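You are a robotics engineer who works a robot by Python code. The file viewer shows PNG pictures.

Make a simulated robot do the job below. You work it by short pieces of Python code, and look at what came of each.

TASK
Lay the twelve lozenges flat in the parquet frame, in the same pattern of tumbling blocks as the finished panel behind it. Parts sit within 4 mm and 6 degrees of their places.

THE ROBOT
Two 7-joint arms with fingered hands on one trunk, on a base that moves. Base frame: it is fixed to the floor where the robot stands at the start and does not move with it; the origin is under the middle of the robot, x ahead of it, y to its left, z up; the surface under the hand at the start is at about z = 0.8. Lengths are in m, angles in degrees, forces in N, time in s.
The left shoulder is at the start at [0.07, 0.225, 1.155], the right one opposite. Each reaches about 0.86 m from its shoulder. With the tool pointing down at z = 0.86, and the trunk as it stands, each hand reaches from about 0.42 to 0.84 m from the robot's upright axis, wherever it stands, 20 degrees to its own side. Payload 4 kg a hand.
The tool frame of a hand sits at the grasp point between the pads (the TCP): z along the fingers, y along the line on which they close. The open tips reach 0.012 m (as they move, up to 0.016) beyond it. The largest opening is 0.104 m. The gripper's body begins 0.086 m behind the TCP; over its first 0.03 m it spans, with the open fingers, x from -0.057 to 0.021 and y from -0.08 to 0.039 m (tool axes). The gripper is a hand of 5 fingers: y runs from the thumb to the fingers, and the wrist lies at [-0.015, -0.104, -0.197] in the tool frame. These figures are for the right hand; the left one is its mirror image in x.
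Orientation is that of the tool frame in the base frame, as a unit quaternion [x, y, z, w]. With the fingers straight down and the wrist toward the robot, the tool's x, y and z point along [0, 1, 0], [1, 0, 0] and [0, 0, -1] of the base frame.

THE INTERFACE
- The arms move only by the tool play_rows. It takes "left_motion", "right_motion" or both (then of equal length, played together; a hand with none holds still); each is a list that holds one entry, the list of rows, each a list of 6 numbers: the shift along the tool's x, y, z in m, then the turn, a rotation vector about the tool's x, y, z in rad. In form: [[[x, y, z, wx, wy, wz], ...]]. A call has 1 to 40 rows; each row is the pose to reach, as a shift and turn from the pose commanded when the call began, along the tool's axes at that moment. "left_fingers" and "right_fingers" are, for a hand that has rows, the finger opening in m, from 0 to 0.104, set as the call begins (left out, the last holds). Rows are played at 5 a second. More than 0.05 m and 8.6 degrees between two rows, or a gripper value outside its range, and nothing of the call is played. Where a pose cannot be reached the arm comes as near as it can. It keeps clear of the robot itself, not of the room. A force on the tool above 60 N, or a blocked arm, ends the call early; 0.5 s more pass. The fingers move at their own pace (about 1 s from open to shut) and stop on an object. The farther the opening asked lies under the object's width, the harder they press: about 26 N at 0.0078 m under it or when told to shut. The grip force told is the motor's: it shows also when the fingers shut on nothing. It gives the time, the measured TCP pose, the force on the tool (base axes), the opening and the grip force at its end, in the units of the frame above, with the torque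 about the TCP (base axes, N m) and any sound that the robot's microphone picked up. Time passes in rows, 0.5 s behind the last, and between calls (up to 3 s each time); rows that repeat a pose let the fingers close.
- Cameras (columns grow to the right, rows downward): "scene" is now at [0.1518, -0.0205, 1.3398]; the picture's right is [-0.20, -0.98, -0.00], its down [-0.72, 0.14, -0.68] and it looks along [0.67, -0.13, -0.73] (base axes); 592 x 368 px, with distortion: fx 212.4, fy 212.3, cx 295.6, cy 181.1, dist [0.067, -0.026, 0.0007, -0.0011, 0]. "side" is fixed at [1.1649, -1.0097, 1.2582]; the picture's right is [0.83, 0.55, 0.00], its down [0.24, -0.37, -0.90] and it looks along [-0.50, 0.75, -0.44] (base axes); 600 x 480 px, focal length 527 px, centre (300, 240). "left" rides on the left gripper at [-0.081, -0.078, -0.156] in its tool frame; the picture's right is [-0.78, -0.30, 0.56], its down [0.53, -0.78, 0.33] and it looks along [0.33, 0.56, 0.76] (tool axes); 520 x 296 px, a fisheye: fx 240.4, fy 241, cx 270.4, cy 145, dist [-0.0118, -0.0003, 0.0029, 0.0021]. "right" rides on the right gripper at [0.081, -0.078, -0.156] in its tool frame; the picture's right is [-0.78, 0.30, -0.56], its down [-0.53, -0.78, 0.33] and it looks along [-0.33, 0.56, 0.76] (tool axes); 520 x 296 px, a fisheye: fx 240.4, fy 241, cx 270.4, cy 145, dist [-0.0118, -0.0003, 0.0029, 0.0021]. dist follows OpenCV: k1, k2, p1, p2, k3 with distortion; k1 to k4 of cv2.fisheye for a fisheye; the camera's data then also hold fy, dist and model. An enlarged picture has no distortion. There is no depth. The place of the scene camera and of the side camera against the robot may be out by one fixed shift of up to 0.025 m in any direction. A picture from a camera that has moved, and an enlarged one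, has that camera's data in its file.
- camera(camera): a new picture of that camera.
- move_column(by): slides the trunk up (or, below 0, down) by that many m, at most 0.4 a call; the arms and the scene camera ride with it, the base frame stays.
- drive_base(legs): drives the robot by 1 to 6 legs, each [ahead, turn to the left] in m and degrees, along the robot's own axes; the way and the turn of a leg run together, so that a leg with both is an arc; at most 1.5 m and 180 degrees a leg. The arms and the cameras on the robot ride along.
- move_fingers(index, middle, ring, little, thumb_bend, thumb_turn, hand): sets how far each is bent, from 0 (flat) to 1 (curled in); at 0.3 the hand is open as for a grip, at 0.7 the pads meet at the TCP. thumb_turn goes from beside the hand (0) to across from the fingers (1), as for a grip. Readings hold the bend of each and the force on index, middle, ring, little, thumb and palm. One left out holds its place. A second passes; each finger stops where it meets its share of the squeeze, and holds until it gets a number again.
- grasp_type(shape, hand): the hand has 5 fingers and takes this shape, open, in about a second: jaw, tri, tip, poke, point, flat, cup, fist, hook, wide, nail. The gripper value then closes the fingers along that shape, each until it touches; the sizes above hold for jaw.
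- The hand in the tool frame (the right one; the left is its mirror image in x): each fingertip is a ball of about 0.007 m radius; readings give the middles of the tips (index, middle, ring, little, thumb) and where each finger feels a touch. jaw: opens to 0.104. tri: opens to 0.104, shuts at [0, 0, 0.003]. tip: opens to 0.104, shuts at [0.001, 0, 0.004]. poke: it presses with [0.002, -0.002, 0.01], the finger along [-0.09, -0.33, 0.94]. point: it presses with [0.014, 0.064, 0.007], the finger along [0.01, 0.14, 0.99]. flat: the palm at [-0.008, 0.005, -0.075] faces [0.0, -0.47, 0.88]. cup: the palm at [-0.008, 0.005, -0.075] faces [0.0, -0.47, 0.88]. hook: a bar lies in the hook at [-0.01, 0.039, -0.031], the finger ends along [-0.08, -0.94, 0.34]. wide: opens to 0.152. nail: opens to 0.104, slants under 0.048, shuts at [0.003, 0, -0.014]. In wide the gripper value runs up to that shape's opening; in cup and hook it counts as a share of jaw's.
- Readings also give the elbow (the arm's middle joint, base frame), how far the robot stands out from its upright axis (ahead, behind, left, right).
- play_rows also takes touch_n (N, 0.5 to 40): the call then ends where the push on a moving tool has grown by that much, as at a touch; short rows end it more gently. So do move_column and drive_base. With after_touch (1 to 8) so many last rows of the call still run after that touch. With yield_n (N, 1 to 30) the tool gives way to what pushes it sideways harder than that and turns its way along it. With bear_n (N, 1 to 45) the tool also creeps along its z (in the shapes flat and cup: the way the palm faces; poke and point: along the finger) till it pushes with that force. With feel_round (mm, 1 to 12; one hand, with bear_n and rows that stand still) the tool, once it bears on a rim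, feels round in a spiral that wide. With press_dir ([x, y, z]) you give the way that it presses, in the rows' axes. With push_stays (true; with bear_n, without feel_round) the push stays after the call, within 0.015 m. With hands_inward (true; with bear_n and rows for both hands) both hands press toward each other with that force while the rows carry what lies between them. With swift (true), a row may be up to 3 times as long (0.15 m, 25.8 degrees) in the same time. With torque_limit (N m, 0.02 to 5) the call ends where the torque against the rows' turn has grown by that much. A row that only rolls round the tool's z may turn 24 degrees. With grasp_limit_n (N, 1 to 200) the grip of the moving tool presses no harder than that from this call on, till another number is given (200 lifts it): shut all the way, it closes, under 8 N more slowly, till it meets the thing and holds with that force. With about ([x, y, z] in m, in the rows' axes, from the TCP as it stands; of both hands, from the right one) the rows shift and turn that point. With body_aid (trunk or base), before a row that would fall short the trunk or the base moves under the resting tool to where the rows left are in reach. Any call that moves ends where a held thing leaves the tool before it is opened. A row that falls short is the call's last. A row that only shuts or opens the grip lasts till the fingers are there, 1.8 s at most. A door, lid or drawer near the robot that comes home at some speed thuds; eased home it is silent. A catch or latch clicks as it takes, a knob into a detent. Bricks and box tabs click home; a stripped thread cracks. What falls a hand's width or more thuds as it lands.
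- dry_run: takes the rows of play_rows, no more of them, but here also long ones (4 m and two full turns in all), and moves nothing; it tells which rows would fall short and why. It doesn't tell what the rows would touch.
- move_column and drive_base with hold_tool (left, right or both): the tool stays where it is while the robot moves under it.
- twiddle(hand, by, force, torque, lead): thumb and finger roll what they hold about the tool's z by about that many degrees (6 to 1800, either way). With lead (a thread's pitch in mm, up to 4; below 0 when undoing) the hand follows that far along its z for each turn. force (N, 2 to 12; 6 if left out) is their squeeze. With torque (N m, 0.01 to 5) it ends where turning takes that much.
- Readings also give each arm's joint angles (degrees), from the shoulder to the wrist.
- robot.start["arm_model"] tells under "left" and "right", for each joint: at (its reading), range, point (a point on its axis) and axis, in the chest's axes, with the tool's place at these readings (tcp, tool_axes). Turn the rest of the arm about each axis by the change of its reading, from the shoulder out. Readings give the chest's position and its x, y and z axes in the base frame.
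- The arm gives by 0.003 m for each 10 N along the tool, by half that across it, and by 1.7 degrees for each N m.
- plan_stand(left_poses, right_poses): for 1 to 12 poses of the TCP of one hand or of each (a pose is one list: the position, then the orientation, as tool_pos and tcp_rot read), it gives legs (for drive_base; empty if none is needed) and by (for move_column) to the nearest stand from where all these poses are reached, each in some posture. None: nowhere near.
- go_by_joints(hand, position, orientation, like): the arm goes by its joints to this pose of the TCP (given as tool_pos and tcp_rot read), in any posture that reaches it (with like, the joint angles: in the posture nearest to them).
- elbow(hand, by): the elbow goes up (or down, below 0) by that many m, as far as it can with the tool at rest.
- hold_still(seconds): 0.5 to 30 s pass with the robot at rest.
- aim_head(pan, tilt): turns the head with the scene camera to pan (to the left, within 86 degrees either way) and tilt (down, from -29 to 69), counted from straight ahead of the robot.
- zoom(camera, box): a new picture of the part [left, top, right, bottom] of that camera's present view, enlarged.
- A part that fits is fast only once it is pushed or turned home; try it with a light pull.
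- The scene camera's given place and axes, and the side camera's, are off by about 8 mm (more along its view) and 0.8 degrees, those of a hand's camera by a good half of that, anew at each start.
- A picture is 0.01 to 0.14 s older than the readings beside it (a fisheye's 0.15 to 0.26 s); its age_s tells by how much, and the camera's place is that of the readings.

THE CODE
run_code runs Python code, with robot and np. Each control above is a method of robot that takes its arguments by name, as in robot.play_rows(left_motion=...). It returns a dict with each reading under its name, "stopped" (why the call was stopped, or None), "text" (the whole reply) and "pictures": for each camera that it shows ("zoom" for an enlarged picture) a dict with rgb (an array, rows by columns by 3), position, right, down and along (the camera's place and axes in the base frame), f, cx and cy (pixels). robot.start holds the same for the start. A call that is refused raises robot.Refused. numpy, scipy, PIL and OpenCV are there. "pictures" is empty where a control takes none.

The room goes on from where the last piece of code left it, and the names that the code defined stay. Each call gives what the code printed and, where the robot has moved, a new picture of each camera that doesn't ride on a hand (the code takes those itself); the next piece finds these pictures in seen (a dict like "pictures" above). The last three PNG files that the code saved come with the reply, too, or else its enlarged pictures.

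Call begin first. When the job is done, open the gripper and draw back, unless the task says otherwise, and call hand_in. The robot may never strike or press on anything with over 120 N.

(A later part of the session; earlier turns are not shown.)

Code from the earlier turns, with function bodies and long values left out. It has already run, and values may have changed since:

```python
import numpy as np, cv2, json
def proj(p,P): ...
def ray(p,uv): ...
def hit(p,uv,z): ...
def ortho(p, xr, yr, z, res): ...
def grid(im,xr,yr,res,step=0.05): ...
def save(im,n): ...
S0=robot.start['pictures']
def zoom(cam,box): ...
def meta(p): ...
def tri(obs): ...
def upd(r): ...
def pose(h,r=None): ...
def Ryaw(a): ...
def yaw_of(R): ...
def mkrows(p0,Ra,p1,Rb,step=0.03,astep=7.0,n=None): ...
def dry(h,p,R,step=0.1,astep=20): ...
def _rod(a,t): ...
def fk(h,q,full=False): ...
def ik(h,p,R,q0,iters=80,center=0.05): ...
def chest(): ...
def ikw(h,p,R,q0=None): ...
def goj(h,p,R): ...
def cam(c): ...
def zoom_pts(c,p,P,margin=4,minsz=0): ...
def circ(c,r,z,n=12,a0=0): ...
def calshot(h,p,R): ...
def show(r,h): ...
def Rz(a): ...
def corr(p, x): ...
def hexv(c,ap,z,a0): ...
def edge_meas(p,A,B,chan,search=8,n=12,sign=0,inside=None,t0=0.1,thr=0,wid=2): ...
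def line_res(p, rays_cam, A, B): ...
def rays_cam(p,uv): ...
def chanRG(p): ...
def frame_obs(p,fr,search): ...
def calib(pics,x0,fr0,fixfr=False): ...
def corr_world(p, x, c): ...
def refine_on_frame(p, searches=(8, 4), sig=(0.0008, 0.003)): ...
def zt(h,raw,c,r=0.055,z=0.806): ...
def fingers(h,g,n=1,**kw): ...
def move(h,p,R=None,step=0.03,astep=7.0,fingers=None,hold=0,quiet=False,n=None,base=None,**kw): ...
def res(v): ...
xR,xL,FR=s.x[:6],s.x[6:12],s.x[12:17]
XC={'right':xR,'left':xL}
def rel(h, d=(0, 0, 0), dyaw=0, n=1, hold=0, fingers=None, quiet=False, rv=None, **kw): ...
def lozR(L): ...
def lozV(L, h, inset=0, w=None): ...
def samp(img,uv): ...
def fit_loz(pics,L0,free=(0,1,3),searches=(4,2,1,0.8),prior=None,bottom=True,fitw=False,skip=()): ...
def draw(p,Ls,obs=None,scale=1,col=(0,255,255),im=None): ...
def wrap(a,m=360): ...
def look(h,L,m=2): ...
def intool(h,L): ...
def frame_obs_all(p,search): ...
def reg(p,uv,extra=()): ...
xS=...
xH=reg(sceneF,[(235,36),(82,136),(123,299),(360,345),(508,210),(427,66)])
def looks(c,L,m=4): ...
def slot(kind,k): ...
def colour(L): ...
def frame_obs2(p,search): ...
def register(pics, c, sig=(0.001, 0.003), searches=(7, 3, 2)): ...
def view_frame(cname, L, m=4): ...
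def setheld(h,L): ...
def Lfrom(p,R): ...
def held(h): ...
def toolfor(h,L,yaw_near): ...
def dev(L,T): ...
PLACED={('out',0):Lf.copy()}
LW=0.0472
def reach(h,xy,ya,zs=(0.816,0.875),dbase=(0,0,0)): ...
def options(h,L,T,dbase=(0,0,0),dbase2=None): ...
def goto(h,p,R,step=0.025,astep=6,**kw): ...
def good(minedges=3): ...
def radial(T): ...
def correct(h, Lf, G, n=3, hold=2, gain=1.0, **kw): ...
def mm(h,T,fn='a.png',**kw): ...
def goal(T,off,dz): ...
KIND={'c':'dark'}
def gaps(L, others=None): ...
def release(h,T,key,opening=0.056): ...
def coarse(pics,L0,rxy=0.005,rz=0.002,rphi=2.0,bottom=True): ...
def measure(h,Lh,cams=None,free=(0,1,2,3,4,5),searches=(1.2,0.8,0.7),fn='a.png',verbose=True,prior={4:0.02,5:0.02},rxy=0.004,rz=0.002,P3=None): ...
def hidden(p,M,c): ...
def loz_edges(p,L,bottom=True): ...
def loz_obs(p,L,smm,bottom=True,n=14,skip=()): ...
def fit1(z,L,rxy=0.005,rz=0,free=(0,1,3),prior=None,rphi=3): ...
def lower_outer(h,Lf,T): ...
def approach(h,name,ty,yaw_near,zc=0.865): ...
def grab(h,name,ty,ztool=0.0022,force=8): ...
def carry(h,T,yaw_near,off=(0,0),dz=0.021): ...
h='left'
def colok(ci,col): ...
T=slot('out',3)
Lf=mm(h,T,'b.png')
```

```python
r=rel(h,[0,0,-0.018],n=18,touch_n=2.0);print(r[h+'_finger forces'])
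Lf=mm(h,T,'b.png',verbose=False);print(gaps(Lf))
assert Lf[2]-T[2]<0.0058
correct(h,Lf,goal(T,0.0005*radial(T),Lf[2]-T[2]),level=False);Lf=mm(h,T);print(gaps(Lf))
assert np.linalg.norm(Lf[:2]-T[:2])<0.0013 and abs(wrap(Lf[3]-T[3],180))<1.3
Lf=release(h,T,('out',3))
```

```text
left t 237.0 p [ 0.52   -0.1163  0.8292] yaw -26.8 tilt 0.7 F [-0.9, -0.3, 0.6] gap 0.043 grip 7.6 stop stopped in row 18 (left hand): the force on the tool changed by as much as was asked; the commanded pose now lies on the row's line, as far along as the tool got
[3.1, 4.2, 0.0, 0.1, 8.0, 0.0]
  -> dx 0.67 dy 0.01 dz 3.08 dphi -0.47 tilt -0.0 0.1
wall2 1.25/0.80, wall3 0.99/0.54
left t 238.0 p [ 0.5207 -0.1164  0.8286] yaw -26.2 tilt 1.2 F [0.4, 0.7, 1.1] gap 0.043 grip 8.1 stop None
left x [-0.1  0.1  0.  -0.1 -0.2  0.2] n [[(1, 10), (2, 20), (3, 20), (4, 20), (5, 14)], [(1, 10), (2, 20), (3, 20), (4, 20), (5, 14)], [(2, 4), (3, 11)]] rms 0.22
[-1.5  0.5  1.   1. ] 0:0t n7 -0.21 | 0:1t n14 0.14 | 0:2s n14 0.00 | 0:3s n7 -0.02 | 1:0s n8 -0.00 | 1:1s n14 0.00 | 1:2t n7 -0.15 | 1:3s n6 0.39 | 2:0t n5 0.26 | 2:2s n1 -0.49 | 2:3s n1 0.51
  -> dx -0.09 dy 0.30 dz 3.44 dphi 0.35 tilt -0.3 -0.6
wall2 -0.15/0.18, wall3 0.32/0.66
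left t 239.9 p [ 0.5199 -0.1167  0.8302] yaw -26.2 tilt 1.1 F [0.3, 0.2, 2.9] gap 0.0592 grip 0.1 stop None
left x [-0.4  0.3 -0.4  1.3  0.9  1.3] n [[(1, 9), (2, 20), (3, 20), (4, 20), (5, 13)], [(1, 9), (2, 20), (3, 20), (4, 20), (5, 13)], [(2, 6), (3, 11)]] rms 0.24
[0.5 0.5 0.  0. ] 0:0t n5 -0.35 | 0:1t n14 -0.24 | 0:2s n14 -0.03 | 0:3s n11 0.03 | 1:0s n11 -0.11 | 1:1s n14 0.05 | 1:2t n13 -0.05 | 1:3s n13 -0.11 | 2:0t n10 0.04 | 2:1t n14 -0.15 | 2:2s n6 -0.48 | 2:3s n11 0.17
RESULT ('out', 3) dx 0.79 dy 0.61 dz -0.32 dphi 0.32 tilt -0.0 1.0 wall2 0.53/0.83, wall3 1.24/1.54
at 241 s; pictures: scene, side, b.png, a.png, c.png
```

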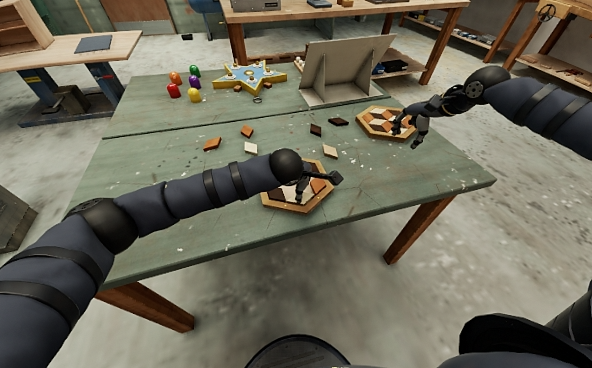

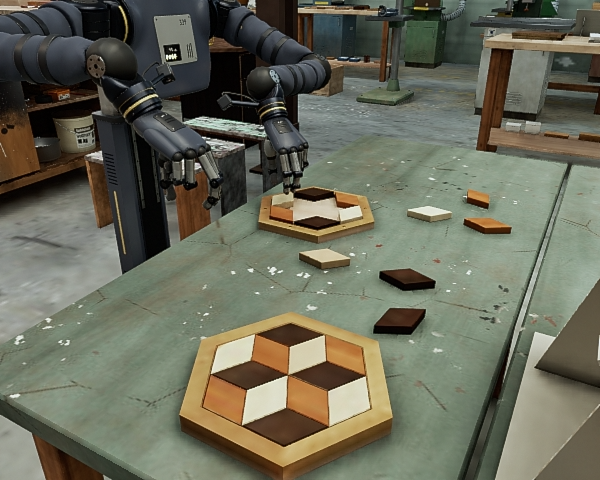

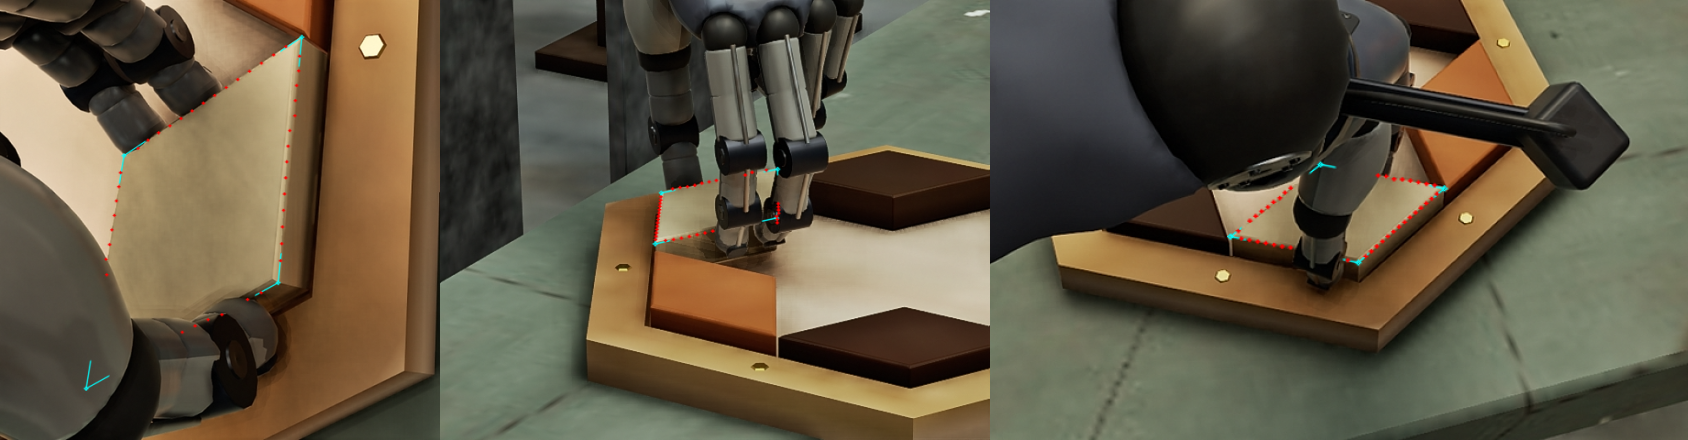

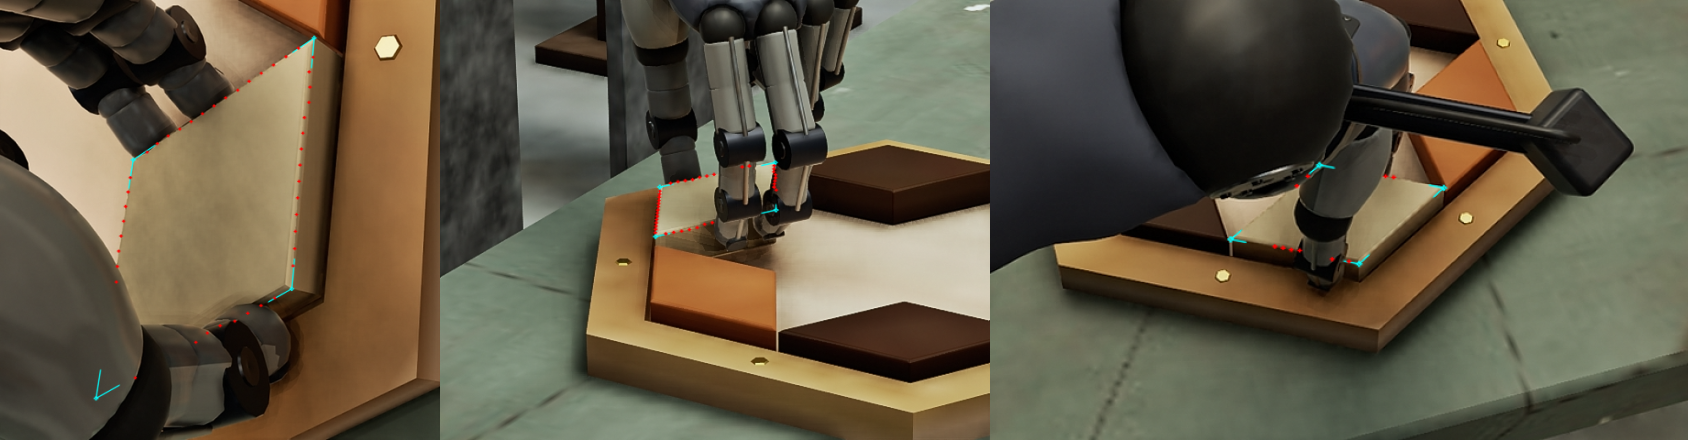

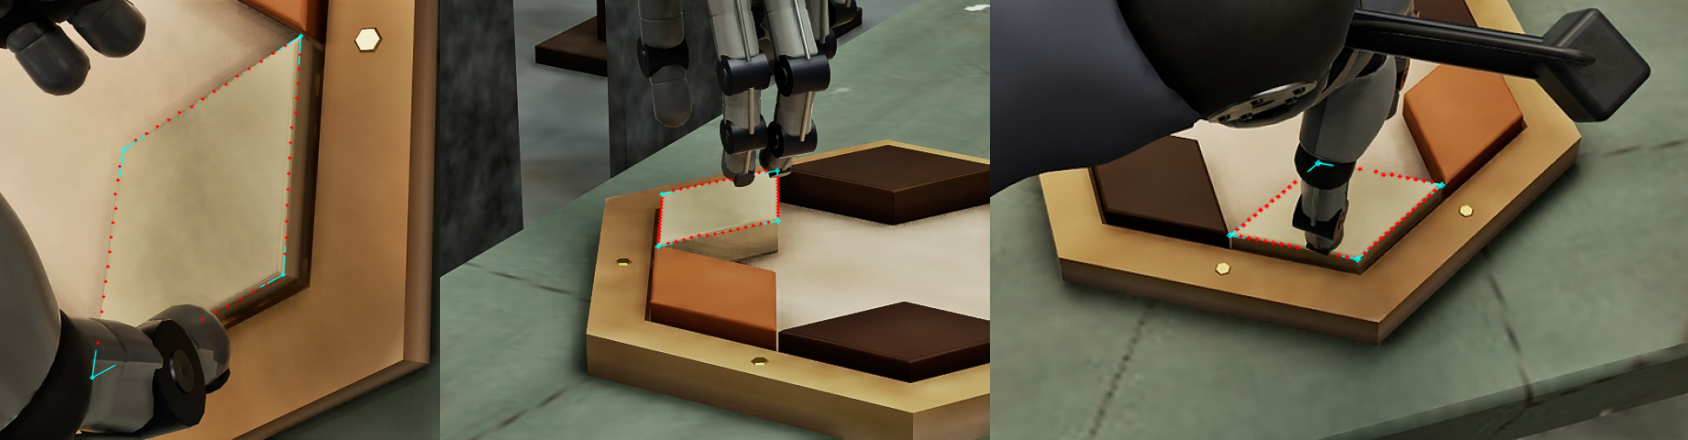

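```python
rel(h,[0,0,0.03],n=2,quiet=True)
r=upd(robot.grasp_type(shape='poke',hand=h));print(r[h+'_fingertips'],r[h+'_bend'])
goto(h,[0.60,-0.08,0.875],Ryaw(-40),hold=1)
p,R=pose(h)
a=zoom_pts('side',corr(S0['side'],xS),[p+[0,0,0.015]],0,70);b=zoom_pts('scene',corr(cam('scene'),xH),[p+[0,0,0.015]],0,70)
raw=cam(h);c=zoom_pts(h,corr(raw,XC[h]),[p],0,120)
save(np.hstack([a['rgb'][50:423],b['rgb'],c['rgb'][70:443]]),'a.png')
```

```text
[[-0.0019, 0.0037, 0.0042], [0.009, -0.0027, -0.0415], [0.0251, -0.0072, -0.0498], [0.0374, -0.0083, -0.0564], [-0.0119, 0.0014, -0.039]] [0.69, 0.9, 0.91, 0.92, 1.0, 0.93]
left t 245.0 p [ 0.5999 -0.0796  0.8758] yaw -40.2 tilt 0.1 F [-0.5, 0.2, -0.3] gap 0.0002 grip 0.1 stop None
at 245 s; pictures: scene, side, a.png
```

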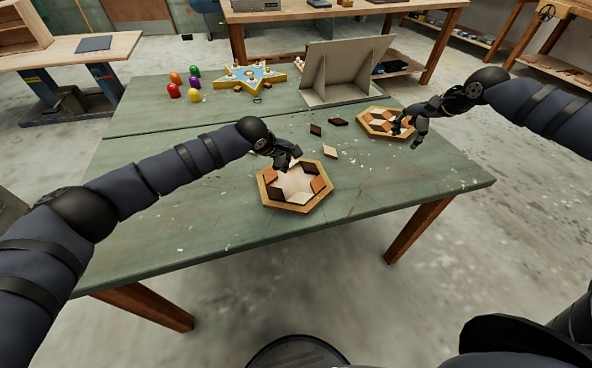

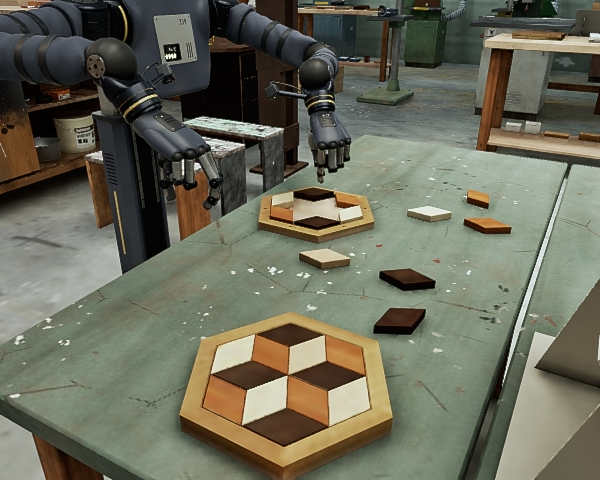

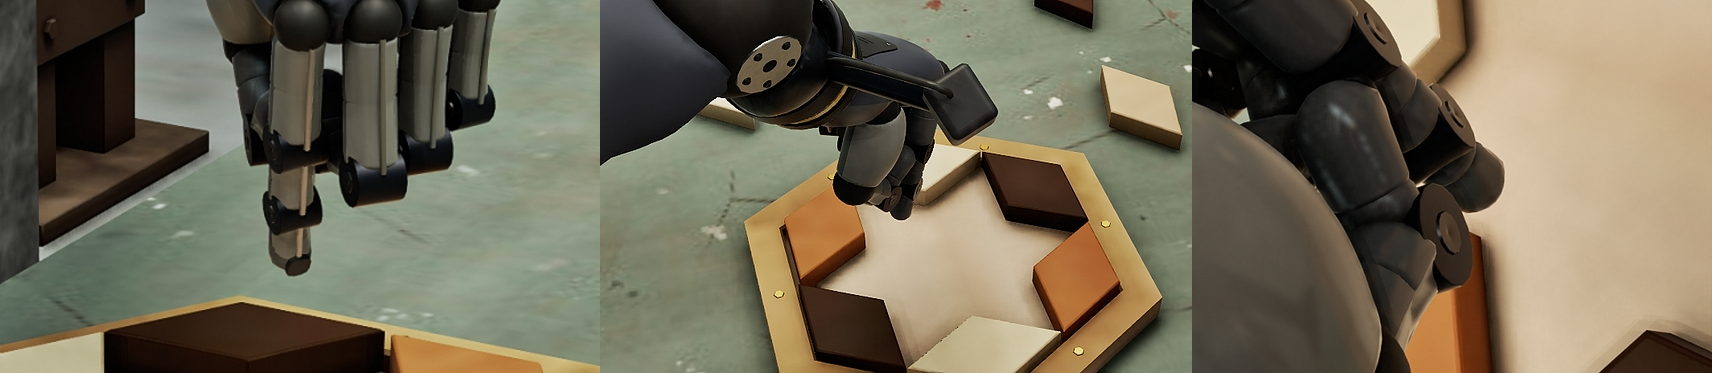

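```python
def tipoff(h): return np.array([-0.002 if h=='left' else 0.002,0.004,0])
def check(key,cams=('side','scene'),fn='c.png',free=(0,1,2,3),rxy=0.002):
    T=slot(*key);KIND['c']=colour(T)
    L0=PLACED.get(key,T).copy();L0[4:6]=0;L0[2]=0.8241
    Lf=measure(None,L0,cams=cams,free=free,fn=fn,verbose=False,rxy=rxy,rz=0.0005);print(key,dev(Lf,T),gaps(Lf));PLACED[key]=Lf.copy();return Lf
def drag(h,xy,d,ya,f=3,ztop=0.8241):
    R=Ryaw(ya);p=np.r_[xy,ztop+0.0128]-R.apply(tipoff(h))
    goto(h,p+[0,0,0.02],R,quiet=True);move(h,p+[0,0,0.005],R,quiet=True)
    r=rel(h,[0,0,-0.010],n=10,touch_n=2.0);print(r[h+'_finger forces'],r.get(h+'_touch'))
    r=rel(h,[d[0],d[1],0],n=8,hold=1,bear_n=f);print(r[h+'_finger forces'],r.get(h+'_touch'))
    rel(h,[0,0,0.035],n=5,quiet=True)
T=slot('out',3)
drag(h,T[:2]-0.002*radial(T),0.004*radial(T),-20)
check(('out',3),cams=(h,'side','scene'))
```

```text
left t 249.5 p [ 0.5187 -0.1139  0.8353] yaw -19.9 tilt 0.4 F [0.3, 0.6, 0.7] gap 0.0002 grip 0.1 stop stopped in row 9 (left hand): the force on the tool changed by as much as was asked; the commanded pose now lies on the row's line, as far along as the tool got
[1.0, 0.0, 0.0, 0.0, 0.0, 0.0] [[-0.0057, 0.0017, 0.0102], None, None, None, None]
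left t 251.8 p [ 0.5153 -0.1151  0.8372] yaw -19.8 tilt 0.2 F [2.1, 1.2, 4.2] gap 0.0002 grip 0.0 stop None
[4.5, 0.0, 0.0, 0.0, 0.1, 0.0] [[-0.0053, 0.0061, 0.0122], None, None, None, None]
('out', 3) dx 0.51 dy 0.45 dz -0.01 dphi 0.43 tilt 0.0 0.0 wall2 0.26/0.67, wall3 0.88/1.29
at 253 s; pictures: scene, side, c.png
```

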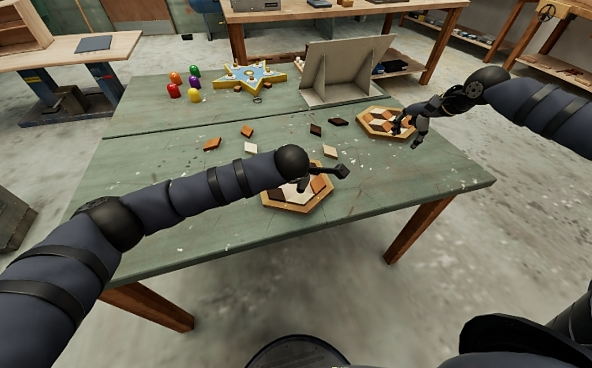

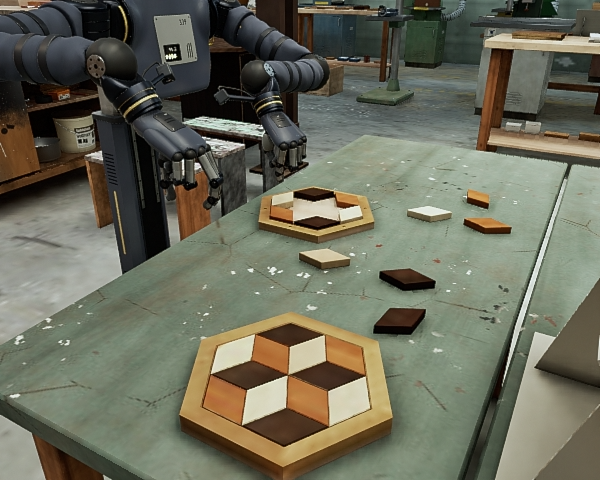

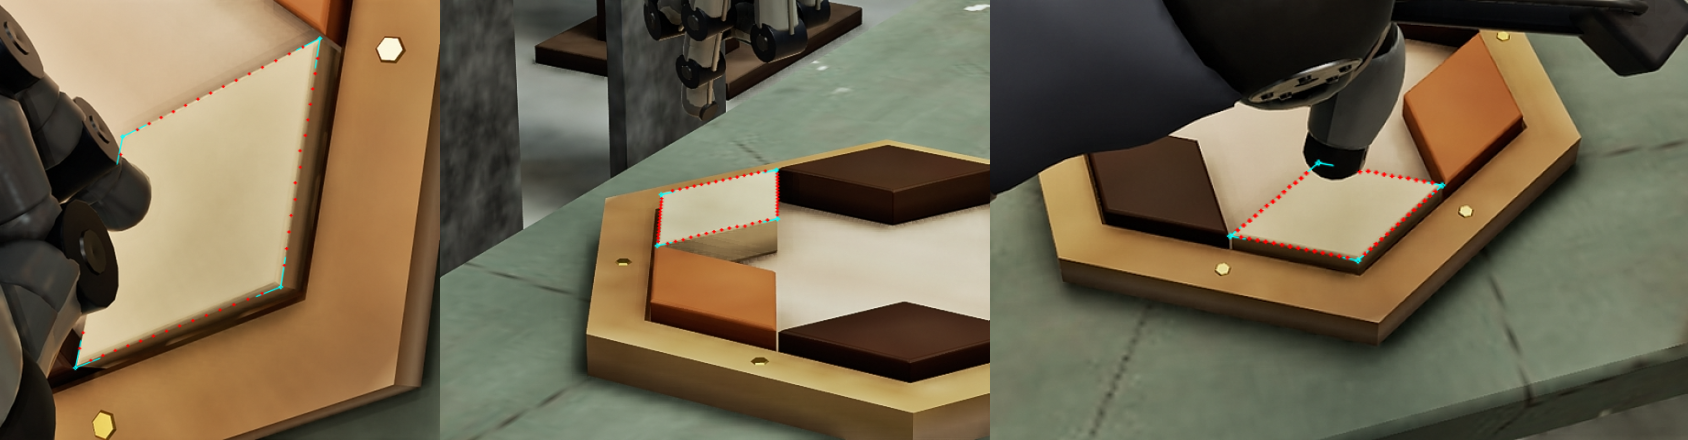

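```python
def unit(a): return np.array([np.cos(np.radians(a)),np.sin(np.radians(a))])
def sidepush(h,key,ang,ya,f=3.0,along=0.0,lift=True,zt=0.8248):
    L=PLACED[key];n=unit(ang);t=unit(ang+90);R=Ryaw(ya)
    c=L[:2]-n*(LW/2+0.007+0.005)+t*along
    p=np.r_[c,zt]-R.apply(tipoff(h))
    p0,R0_=pose(h)
    if p0[2]<0.842: rel(h,[0,0,0.847-p0[2]],n=3,quiet=True)
    goto(h,np.r_[p[:2],0.847],R,quiet=True)
    p0,_=pose(h)
    r=rel(h,p-p0,n=6,touch_n=3,quiet=True)
    if r['stopped']: show(r,h);print('touched on the way down',r.get(h+'_touch'));rel(h,[0,0,0.02],n=3,quiet=True);return
    r=rel(h,np.r_[n*0.011,0],n=14,touch_n=f);print('   ',r[h+'_finger forces'],r.get(h+'_touch'))
    rel(h,np.r_[-n*0.004,0],n=2,quiet=True)
    if lift: rel(h,[0,0,0.024],n=3,quiet=True)
th=FR[3]+180
sidepush(h,('out',3),th+30,-10)
sidepush(h,('out',3),th-30,-10)
rel(h,[0.0,0.03,0.02],n=2,quiet=True)
check(('out',3),cams=(h,'side','scene'))
```

```text
left t 259.0 p [ 0.5409 -0.0963  0.8225] yaw -10.0 tilt 0.4 F [2.8, 1.2, -0.2] gap 0.0002 grip 0.0 stop stopped in row 13 (left hand): the force on the tool changed by as much as was asked; the commanded pose now lies on the row's line, as far along as the tool got
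    [2.4, 0.1, 0.0, 0.0, 0.0, 0.1] [[-0.0058, -0.0026, 0.004], None, None, None, None]
left t 266.6 p [ 0.5438 -0.1251  0.8259] yaw -10.1 tilt 0.3 F [2.3, -1.5, 0.7] gap 0.0002 grip 0.0 stop stopped in row 13 (left hand): the force on the tool changed by as much as was asked; the commanded pose now lies on the row's line, as far along as the tool got
    [2.7, 0.0, 0.0, 0.0, 0.0, 0.0] [[0.0, -0.0032, 0.0035], None, None, None, None]
('out', 3) dx -0.84 dy 0.20 dz 0.02 dphi 0.07 tilt 0.0 0.0 wall2 -0.58/-0.51, wall3 -0.29/-0.23
at 269 s; pictures: scene, side, c.png
```

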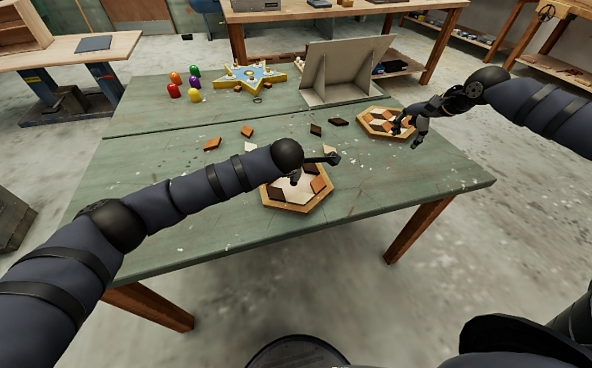

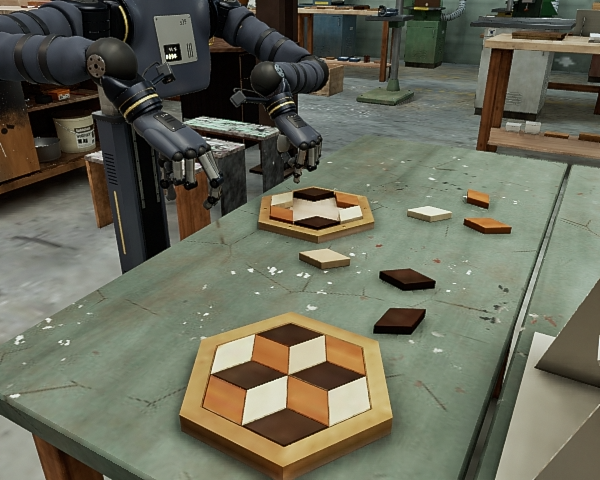

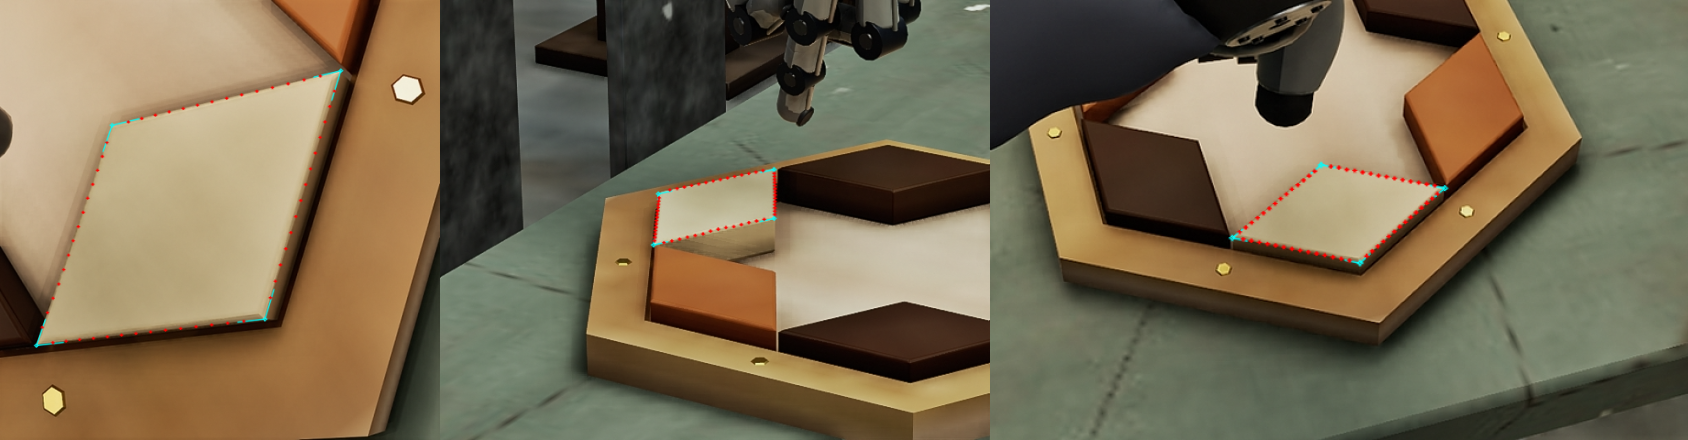

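```python
t0=FR[3]
sidepush(h,('out',4),t0+210,-10)
sidepush(h,('out',2),t0+150,-20)
sidepush(h,('out',2),t0+90,-20)
sidepush(h,('out',1),t0+90,-30)
sidepush(h,('out',1),t0+30,-62)
print(reach('left',[0.65,-0.125],-60,zs=(0.825,0.85)))
rel(h,[0,0,0.04],n=2,quiet=True)
goto('left',[0.55,0.25,0.93],Ryaw(-10))
upd(robot.grasp_type(shape='tri',hand='left'));fingers('left',0.066)
h='right'
upd(robot.grasp_type(shape='poke',hand=h))
goto(h,[0.60,-0.14,0.88],Ryaw(30))
sidepush(h,('out',4),t0+270,30)
sidepush(h,('out',5),t0+270,30)
sidepush(h,('out',5),t0+330,70)
sidepush(h,('out',0),t0+330,70)
```

```text
left t 275.4 p [ 0.5871 -0.1652  0.8248] yaw -9.7 tilt 0.3 F [2.7, 1.4, 0.0] gap 0.0002 grip 0.0 stop stopped in row 14 (left hand): the force on the tool changed by as much as was asked; the commanded pose now lies on the row's line, as far along as the tool got
    [3.6, 0.0, 0.0, 0.1, 0.0, 0.0] [[-0.0051, -0.0016, 0.0035], None, None, None, None]
left t 283.4 p [ 0.5805 -0.0486  0.8267] yaw -20.4 tilt 0.4 F [3.4, -1.5, 0.5] gap 0.0002 grip 0.1 stop stopped in row 13 (left hand): the force on the tool changed by as much as was asked; the commanded pose now lies on the row's line, as far along as the tool got
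    [3.6, 0.1, 0.1, 0.0, 0.0, 0.0] [[-0.0011, -0.0031, 0.0044], None, None, None, None]
left t 290.6 p [ 0.5536 -0.0682  0.8224] yaw -20.0 tilt 0.2 F [-0.1, -2.2, -0.5] gap 0.0002 grip 0.1 stop stopped in row 11 (left hand): the force on the tool changed by as much as was asked; the commanded pose now lies on the row's line, as far along as the tool got
    [2.5, 0.1, 0.0, 0.1, 0.1, 0.0] [[0.0033, -0.0005, 0.0025], None, None, None, None]
left t 298.2 p [ 0.6369 -0.0618  0.8257] yaw -30.0 tilt 0.4 F [0.9, -2.4, 0.2] gap 0.0002 grip 0.0 stop stopped in row 11 (left hand): the force on the tool changed by as much as was asked; the commanded pose now lies on the row's line, as far along as the tool got
    [2.3, 0.1, 0.0, 0.0, 0.0, 0.0] [[0.0023, -0.0021, 0.0024], None, None, None, None]
left t 305.8 p [ 0.6159 -0.0477  0.8253] yaw -61.8 tilt 0.2 F [-2.6, 0.0, 0.6] gap 0.0002 grip 0.1 stop stopped in row 11 (left hand): the force on the tool changed by as much as was asked; the commanded pose now lies on the row's line, as far along as the tool got
    [2.1, 0.0, 0.0, 0.1, 0.1, 0.0] [[0.0025, 0.0004, 0.0026], None, None, None, None]
16
left t 311.7 p [0.5526 0.2503 0.9282] yaw -10.3 tilt 0.4 F [-0.4, 0.5, 1.5] gap 0.0002 grip 0.0 stop None
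right t 319.0 p [ 0.6018 -0.1417  0.8795] yaw 30.0 tilt 0.6 F [0.4, 0.0, 0.1] gap 0.0001 grip 0.1 stop None
right t 325.0 p [ 0.5623 -0.1587  0.8264] yaw 29.8 tilt 0.6 F [-0.3, 1.6, -0.1] gap 0.0001 grip 0.1 stop stopped in row 13 (right hand): the force on the tool changed by as much as was asked; the commanded pose now lies on the row's line, as far along as the tool got
    [1.9, 0.1, 0.1, 0.0, 0.1, 0.0] [[-0.0026, -0.0017, 0.003], None, None, None, None]
right t 331.9 p [ 0.6444 -0.1528  0.8253] yaw 30.0 tilt 0.5 F [0.3, 2.1, 0.1] gap 0.0001 grip 0.0 stop stopped in row 8 (right hand): the force on the tool changed by as much as was asked; the commanded pose now lies on the row's line, as far along as the tool got
    [1.9, 0.1, 0.0, 0.0, 0.0, 0.0] [[-0.0032, -0.0013, 0.0032], None, None, None, None]
right t 340.3 p [ 0.6237 -0.1705  0.8234] yaw 69.9 tilt 0.1 F [-1.2, 1.3, 0.8] gap 0.0001 grip 0.0 stop stopped in row 13 (right hand): the force on the tool changed by as much as was asked; the commanded pose now lies on the row's line, as far along as the tool got
    [1.5, 0.0, 0.1, 0.0, 0.0, 0.0] [[-0.0031, -0.0003, 0.0033], None, None, None, None]
right t 347.3 p [ 0.659  -0.1001  0.8259] yaw 70.1 tilt 0.1 F [-2.1, 1.1, 0.1] gap 0.0001 grip 0.1 stop stopped in row 10 (right hand): the force on the tool changed by as much as was asked; the commanded pose now lies on the row's line, as far along as the tool got
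    [2.3, 0.0, 0.1, 0.0, 0.0, 0.1] [[-0.0035, -0.0004, 0.0043], None, None, None, None]
at 349 s; pictures: scene, side
```

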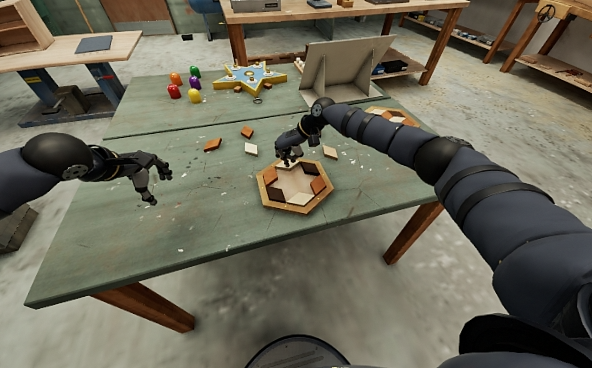

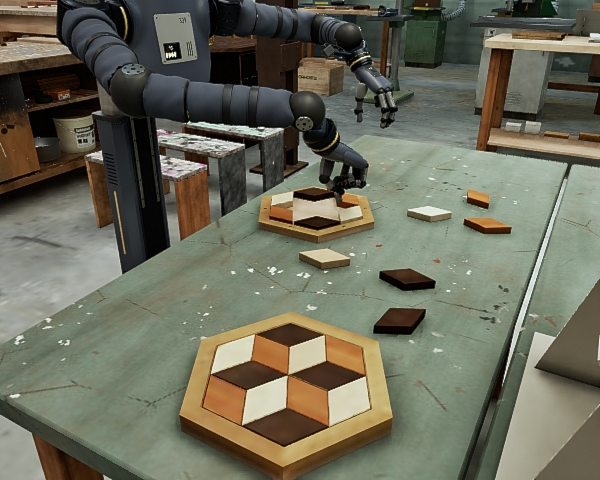

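```python
sidepush(h,('out',0),t0+30,-52)
rel(h,[0,0,0.04],n=2,quiet=True)
upd(robot.grasp_type(shape='tri',hand=h));fingers(h,0.066)
def survey(h,keys,cp=(0.60,-0.11,1.06),ya=0,fn='a.png',moveit=True):
    R=Ryaw(ya);p=np.array(cp)-R.apply([0.081 if h=='right' else -0.081,-0.078,-0.156])
    if moveit: goto(h,p,R,hold=3)
    first=None
    for key in keys:
        T=slot(*key);KIND['c']=colour(T);L0=PLACED.get(key,T).copy();L0[4:6]=0;L0[2]=0.8241
        Lf=measure(None,L0,cams=(h,'side','scene'),free=(0,1,2,3),fn=None,verbose=False,rxy=0.0015,rz=0.0005);PLACED[key]=Lf.copy()
    for key in keys: print(key,dev(PLACED[key],slot(*key)),gaps(PLACED[key]))
    view_frame(h,np.r_[FR[:2],0.824,0,0,0]);big=view_frame.big
    xr=(FR[0]-0.125,FR[0]+0.125);yr=(FR[1]-0.125,FR[1]+0.125);o=ortho(big,xr,yr,0.8233,0.0003)
    o=np.ascontiguousarray(o)
    for key in keys:
        for v in lozV(PLACED[key],0): cv2.circle(o,(int(round((yr[1]-v[1])/0.0003)),int(round((xr[1]-v[0])/0.0003))),2,(0,255,255),-1)
    save(o,fn)
survey(h,[('out',k) for k in range(6)],cp=(0.57,-0.14,1.07))
```

```text
right t 358.8 p [ 0.6579 -0.1173  0.8255] yaw -52.1 tilt 0.3 F [-1.6, -0.3, -0.2] gap 0.0001 grip 0.2 stop stopped in row 14 (right hand): the force on the tool changed by as much as was asked; the commanded pose now lies on the row's line, as far along as the tool got
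    [2.0, 0.0, 0.0, 0.1, 0.0, 0.1] [[0.0084, 0.0022, 0.001], None, None, None, None]
right t 366.3 p [ 0.65   -0.2216  0.9137] yaw 0.2 tilt 0.3 F [-0.1, -0.6, 0.0] gap 0.0678 grip 0.0 stop None
('out', 0) dx 0.56 dy 0.03 dz 0.20 dphi 0.14 tilt 0.0 0.0 wall5 -0.28/-0.14, wall0 -0.20/-0.06
('out', 1) dx 0.43 dy 0.12 dz 0.22 dphi 0.22 tilt 0.0 0.0 wall0 -0.26/-0.06, wall1 0.17/0.37
('out', 2) dx -0.11 dy 0.69 dz -0.06 dphi 0.09 tilt 0.0 0.0 wall1 -0.44/-0.36, wall2 -0.11/-0.02
('out', 3) dx -0.35 dy 0.01 dz -0.35 dphi 0.08 tilt 0.0 0.0 wall2 -0.06/0.01, wall3 0.00/0.08
('out', 4) dx -0.02 dy -0.71 dz -0.01 dphi -0.09 tilt 0.0 0.0 wall3 -0.04/-0.12, wall4 -0.37/-0.46
('out', 5) dx 0.36 dy -0.60 dz 0.07 dphi 0.07 tilt 0.0 0.0 wall4 -0.36/-0.29, wall5 -0.29/-0.22
at 366 s; pictures: scene, side, a.png
```

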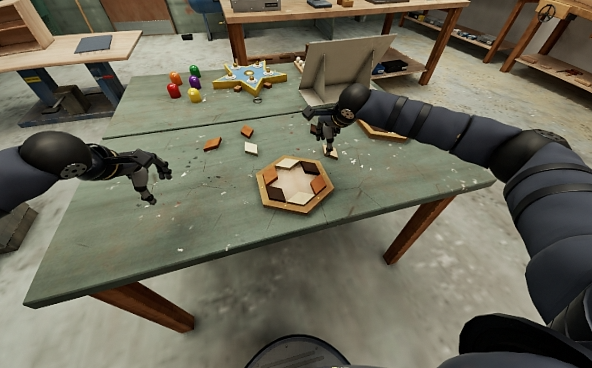

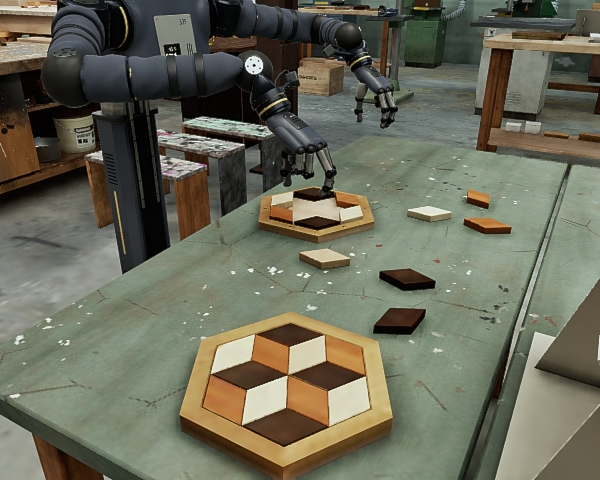

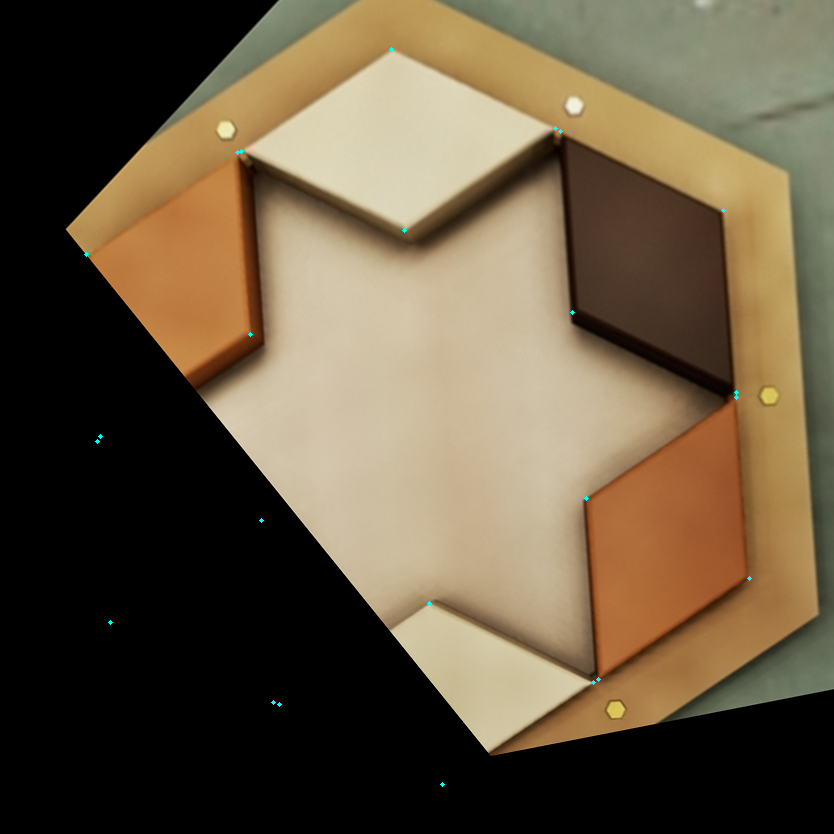

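```python
KIND['c']='cream';h='right'
approach(h,'tan',120,-40);assert good()
grab(h,'tan',120,ztool=0.0026)
key=('in',4);T=slot(*key)
Lf=carry(h,T,34,-0.001*radial(T));print(gaps(Lf))
correct(h,Lf,goal(T,-0.001*radial(T),0.0175));Lf=mm(h,T,'b.png');print(gaps(Lf))
```

```text
right t 369.2 p [ 0.7304 -0.2836  0.8643] yaw -40.5 tilt 0.2 F [0.1, -0.6, -0.4] gap 0.0693 grip 0.0 stop None
[ 0.7294 -0.2817  0.8143 19.8169] 0:0t n14 -0.38 | 0:0b n14 -0.03 | 0:1t n9 -0.31 | 0:1b n10 -0.19 | 0:2s n13 -0.12 | 0:3s n14 -0.10 (array([ 0.0009, -0.002 ,  0.05  ]), np.float64(60.27457372643491))
right t 370.2 p [ 0.7299 -0.2811  0.8318] yaw -40.5 tilt 0.2 F [0.2, 0.1, 0.9] gap 0.0693 grip 0.1 stop None
[ 0.7287 -0.2819  0.8143 19.6361] 0:0t n14 -0.40 | 0:0b n14 0.10 | 0:1t n10 -0.18 | 0:1b n10 0.03 | 0:2s n11 -0.02 | 0:3s n14 -0.01 [-0.0014 -0.0004  0.0175] 60.093708539348825
right t 371.5 p [ 0.7292 -0.2804  0.8171] yaw -40.5 tilt 0.2 F [0.0, 0.3, -0.2] gap 0.0607 grip 0.0 stop None
[ 0.7299 -0.281   0.8167 19.5937] 0:0t n14 -0.42 | 0:0b n14 0.12 | 0:1t n8 -0.07 | 0:1b n10 -0.03 | 0:2s n7 -0.00 | 0:3s n14 0.01 [-0.0001  0.0009  0.0004] 60.051289216645046
right t 373.2 p [ 0.7292 -0.2806  0.8171] yaw -40.6 tilt 0.1 F [0.1, -0.8, 0.4] gap 0.0419 grip 7.1 stop None
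[3.7, 4.1, 0.0, 0.0, 7.8, 0.1] [[0.0097, 0.0219, 0.0035], [-0.008, 0.0221, 0.0039], None, None, [-0.0003, -0.0256, 0.0033]]
right t 374.9 p [ 0.7291 -0.2817  0.8373] yaw -40.5 tilt 0.2 F [-0.3, 0.3, -0.3] gap 0.0419 grip 8.4 stop None
[3.6, 4.0, 0.0, 0.0, 7.7, 0.0] [[0.0084, 0.0219, 0.004], [-0.0071, 0.0219, 0.0042], None, None, [-0.0008, -0.0247, 0.0026]]
[ 0.7279 -0.2811  0.8351 19.1227] 0:0t n14 -0.12 | 0:0b n14 0.15 | 0:1t n6 0.15 | 0:1b n4 -0.12 | 0:2s n7 0.05 | 0:3s n14 -0.01 (array([-0.0003, -0.0013,  0.0022]), np.float64(59.580472915910036))
right t 380.6 p [ 0.608  -0.1546  0.8478] yaw 34.7 tilt 0.3 F [0.0, -0.2, -0.6] gap 0.0413 grip 8.2 stop None
right x [ 1.2 -0.9  0.  -0.3 -2.  -1. ] n [[(0, 20), (1, 20), (2, 20), (3, 14), (4, 8), (5, 4)], [(0, 20), (1, 20), (2, 20), (3, 20), (4, 11), (5, 5)], [(5, 4)]] rms 0.14
[ 0.5 -1.5  0.5  1. ] 0:0t n11 0.14 | 0:0b n11 -0.00 | 0:1t n7 -0.11 | 0:1b n7 -0.01 | 0:2s n8 -0.30 | 0:3s n14 -0.05 | 1:0s n11 -0.05 | 1:1l n14 0.10 | 1:2t n12 -0.05 | 1:2b n12 -0.01 | 1:3s n13 0.00 | 2:0t n14 -0.00 | 2:0b n14 -0.29 | 2:1t n1 0.50 | 2:1b n3 -0.14 | 2:2s n9 -0.07 | 2:3s n14 0.10
dx 0.74 dy 0.95 dz 21.72 dphi 1.48 tilt 1.0 0.5
out4 1.82/3.31, out5 -0.03/1.31
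right t 381.7 p [ 0.6071 -0.1541  0.8426] yaw 33.4 tilt 0.8 F [0.0, 0.2, 0.1] gap 0.0418 grip 8.2 stop None
right x [-0.6 -0.6 -0.5 -1.2 -0.1 -1.1] n [[(0, 20), (1, 20), (2, 20), (3, 13), (4, 8), (5, 5)], [(0, 20), (1, 20), (2, 20), (3, 20), (4, 10), (5, 5)], [(5, 4)]] rms 0.13
[ 0.5  0.5  0.5 -2. ] 0:0t n13 0.04 | 0:0b n13 0.01 | 0:1t n5 0.22 | 0:1b n8 0.01 | 0:2s n9 -0.35 | 0:3s n14 -0.04 | 1:0s n12 -0.04 | 1:1s n14 0.01 | 1:2t n13 -0.06 | 1:2b n13 -0.01 | 1:3s n14 0.09 | 2:0t n14 -0.03 | 2:0b n12 -0.26 | 2:1t n1 0.58 | 2:1b n4 -0.02 | 2:2s n9 -0.06 | 2:3s n14 0.04
  -> dx 0.38 dy 1.78 dz 17.11 dphi -1.39 tilt 0.3 0.2
out4 2.66/1.42, out5 2.70/1.30
at 382 s; pictures: scene, side, p.png, a.png, b.png
```

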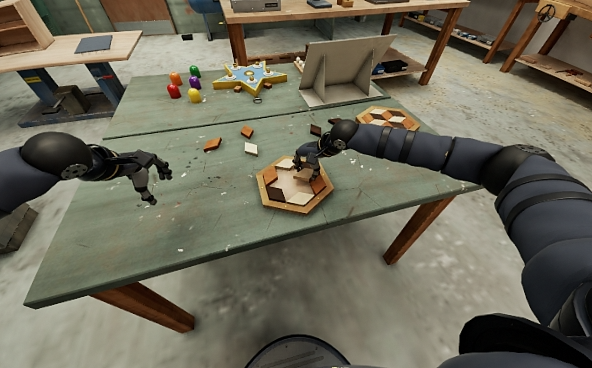

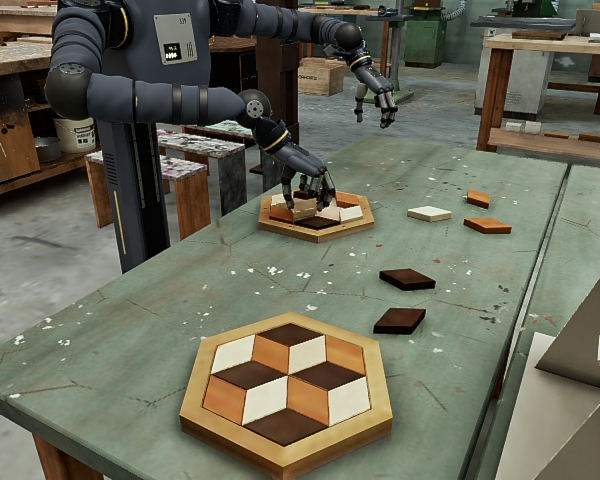

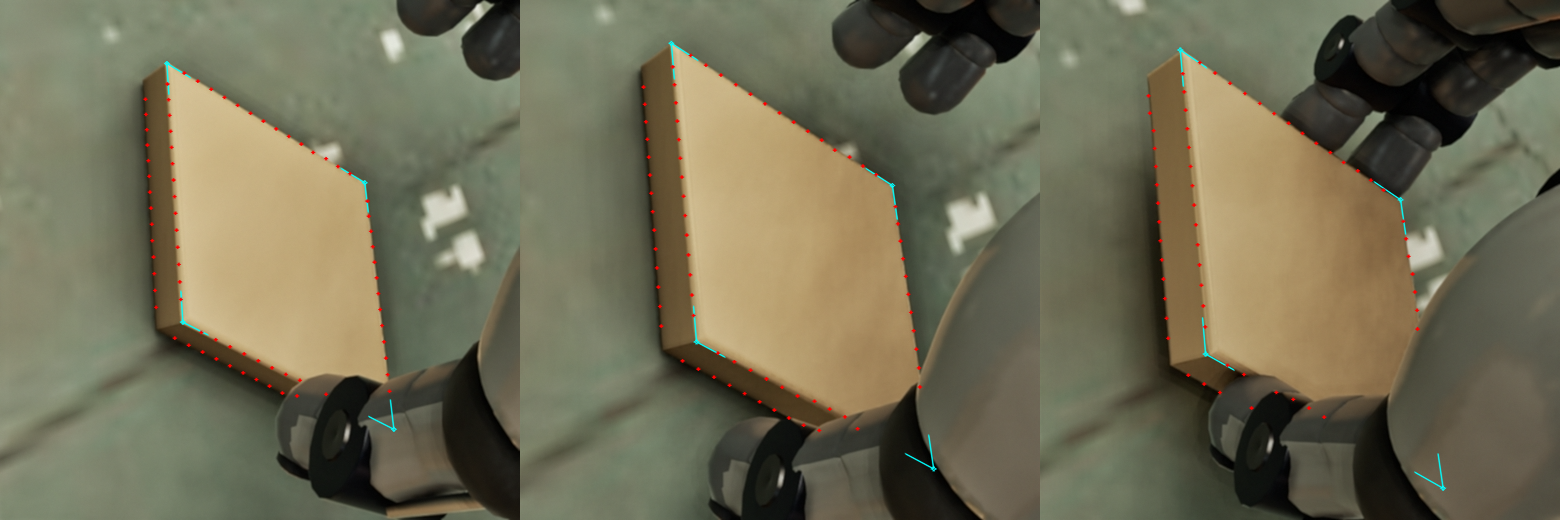

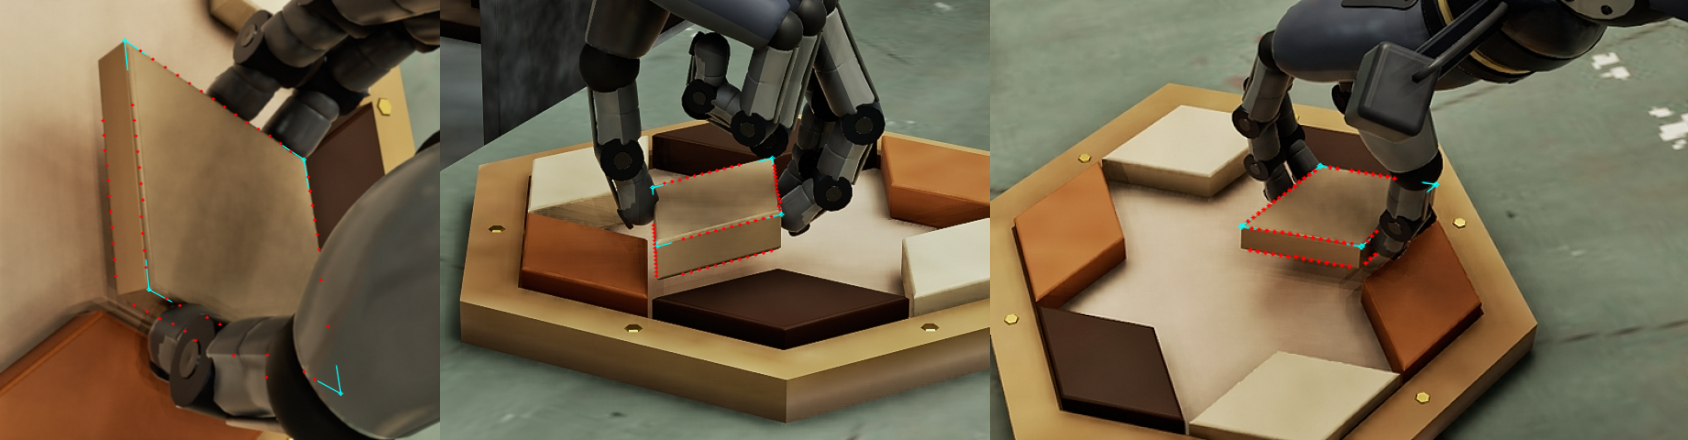

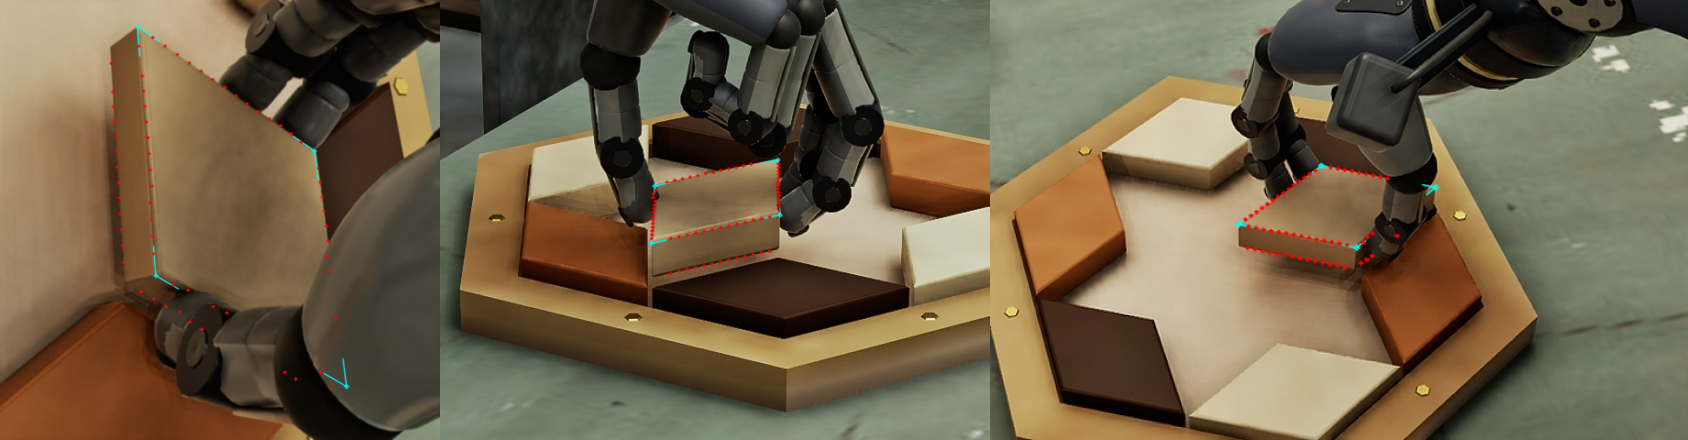

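```python
rel(h,[0,0,0],0.8,n=1,hold=1,quiet=True)
r=rel(h,[0,0,-0.010],n=12,touch_n=2.0);print(r[h+'_finger forces'],r[h+'_torque'])
Lf=mm(h,T,'b.png',verbose=False);print(gaps(Lf))
```

```text
right t 385.0 p [ 0.6083 -0.1556  0.8371] yaw 33.9 tilt 0.9 F [0.2, 0.0, 0.0] gap 0.0423 grip 7.5 stop stopped in row 10 (right hand): the force on the tool changed by as much as was asked; the commanded pose now lies on the row's line, as far along as the tool got
[3.6, 4.1, 0.1, 0.0, 8.3, 0.0] [-0.01, 0.0, 0.02]
  -> dx 0.95 dy 0.64 dz 11.51 dphi -0.30 tilt -0.0 0.7
out4 2.24/2.04, out5 0.90/0.54
at 385 s; pictures: scene, side, b.png
```

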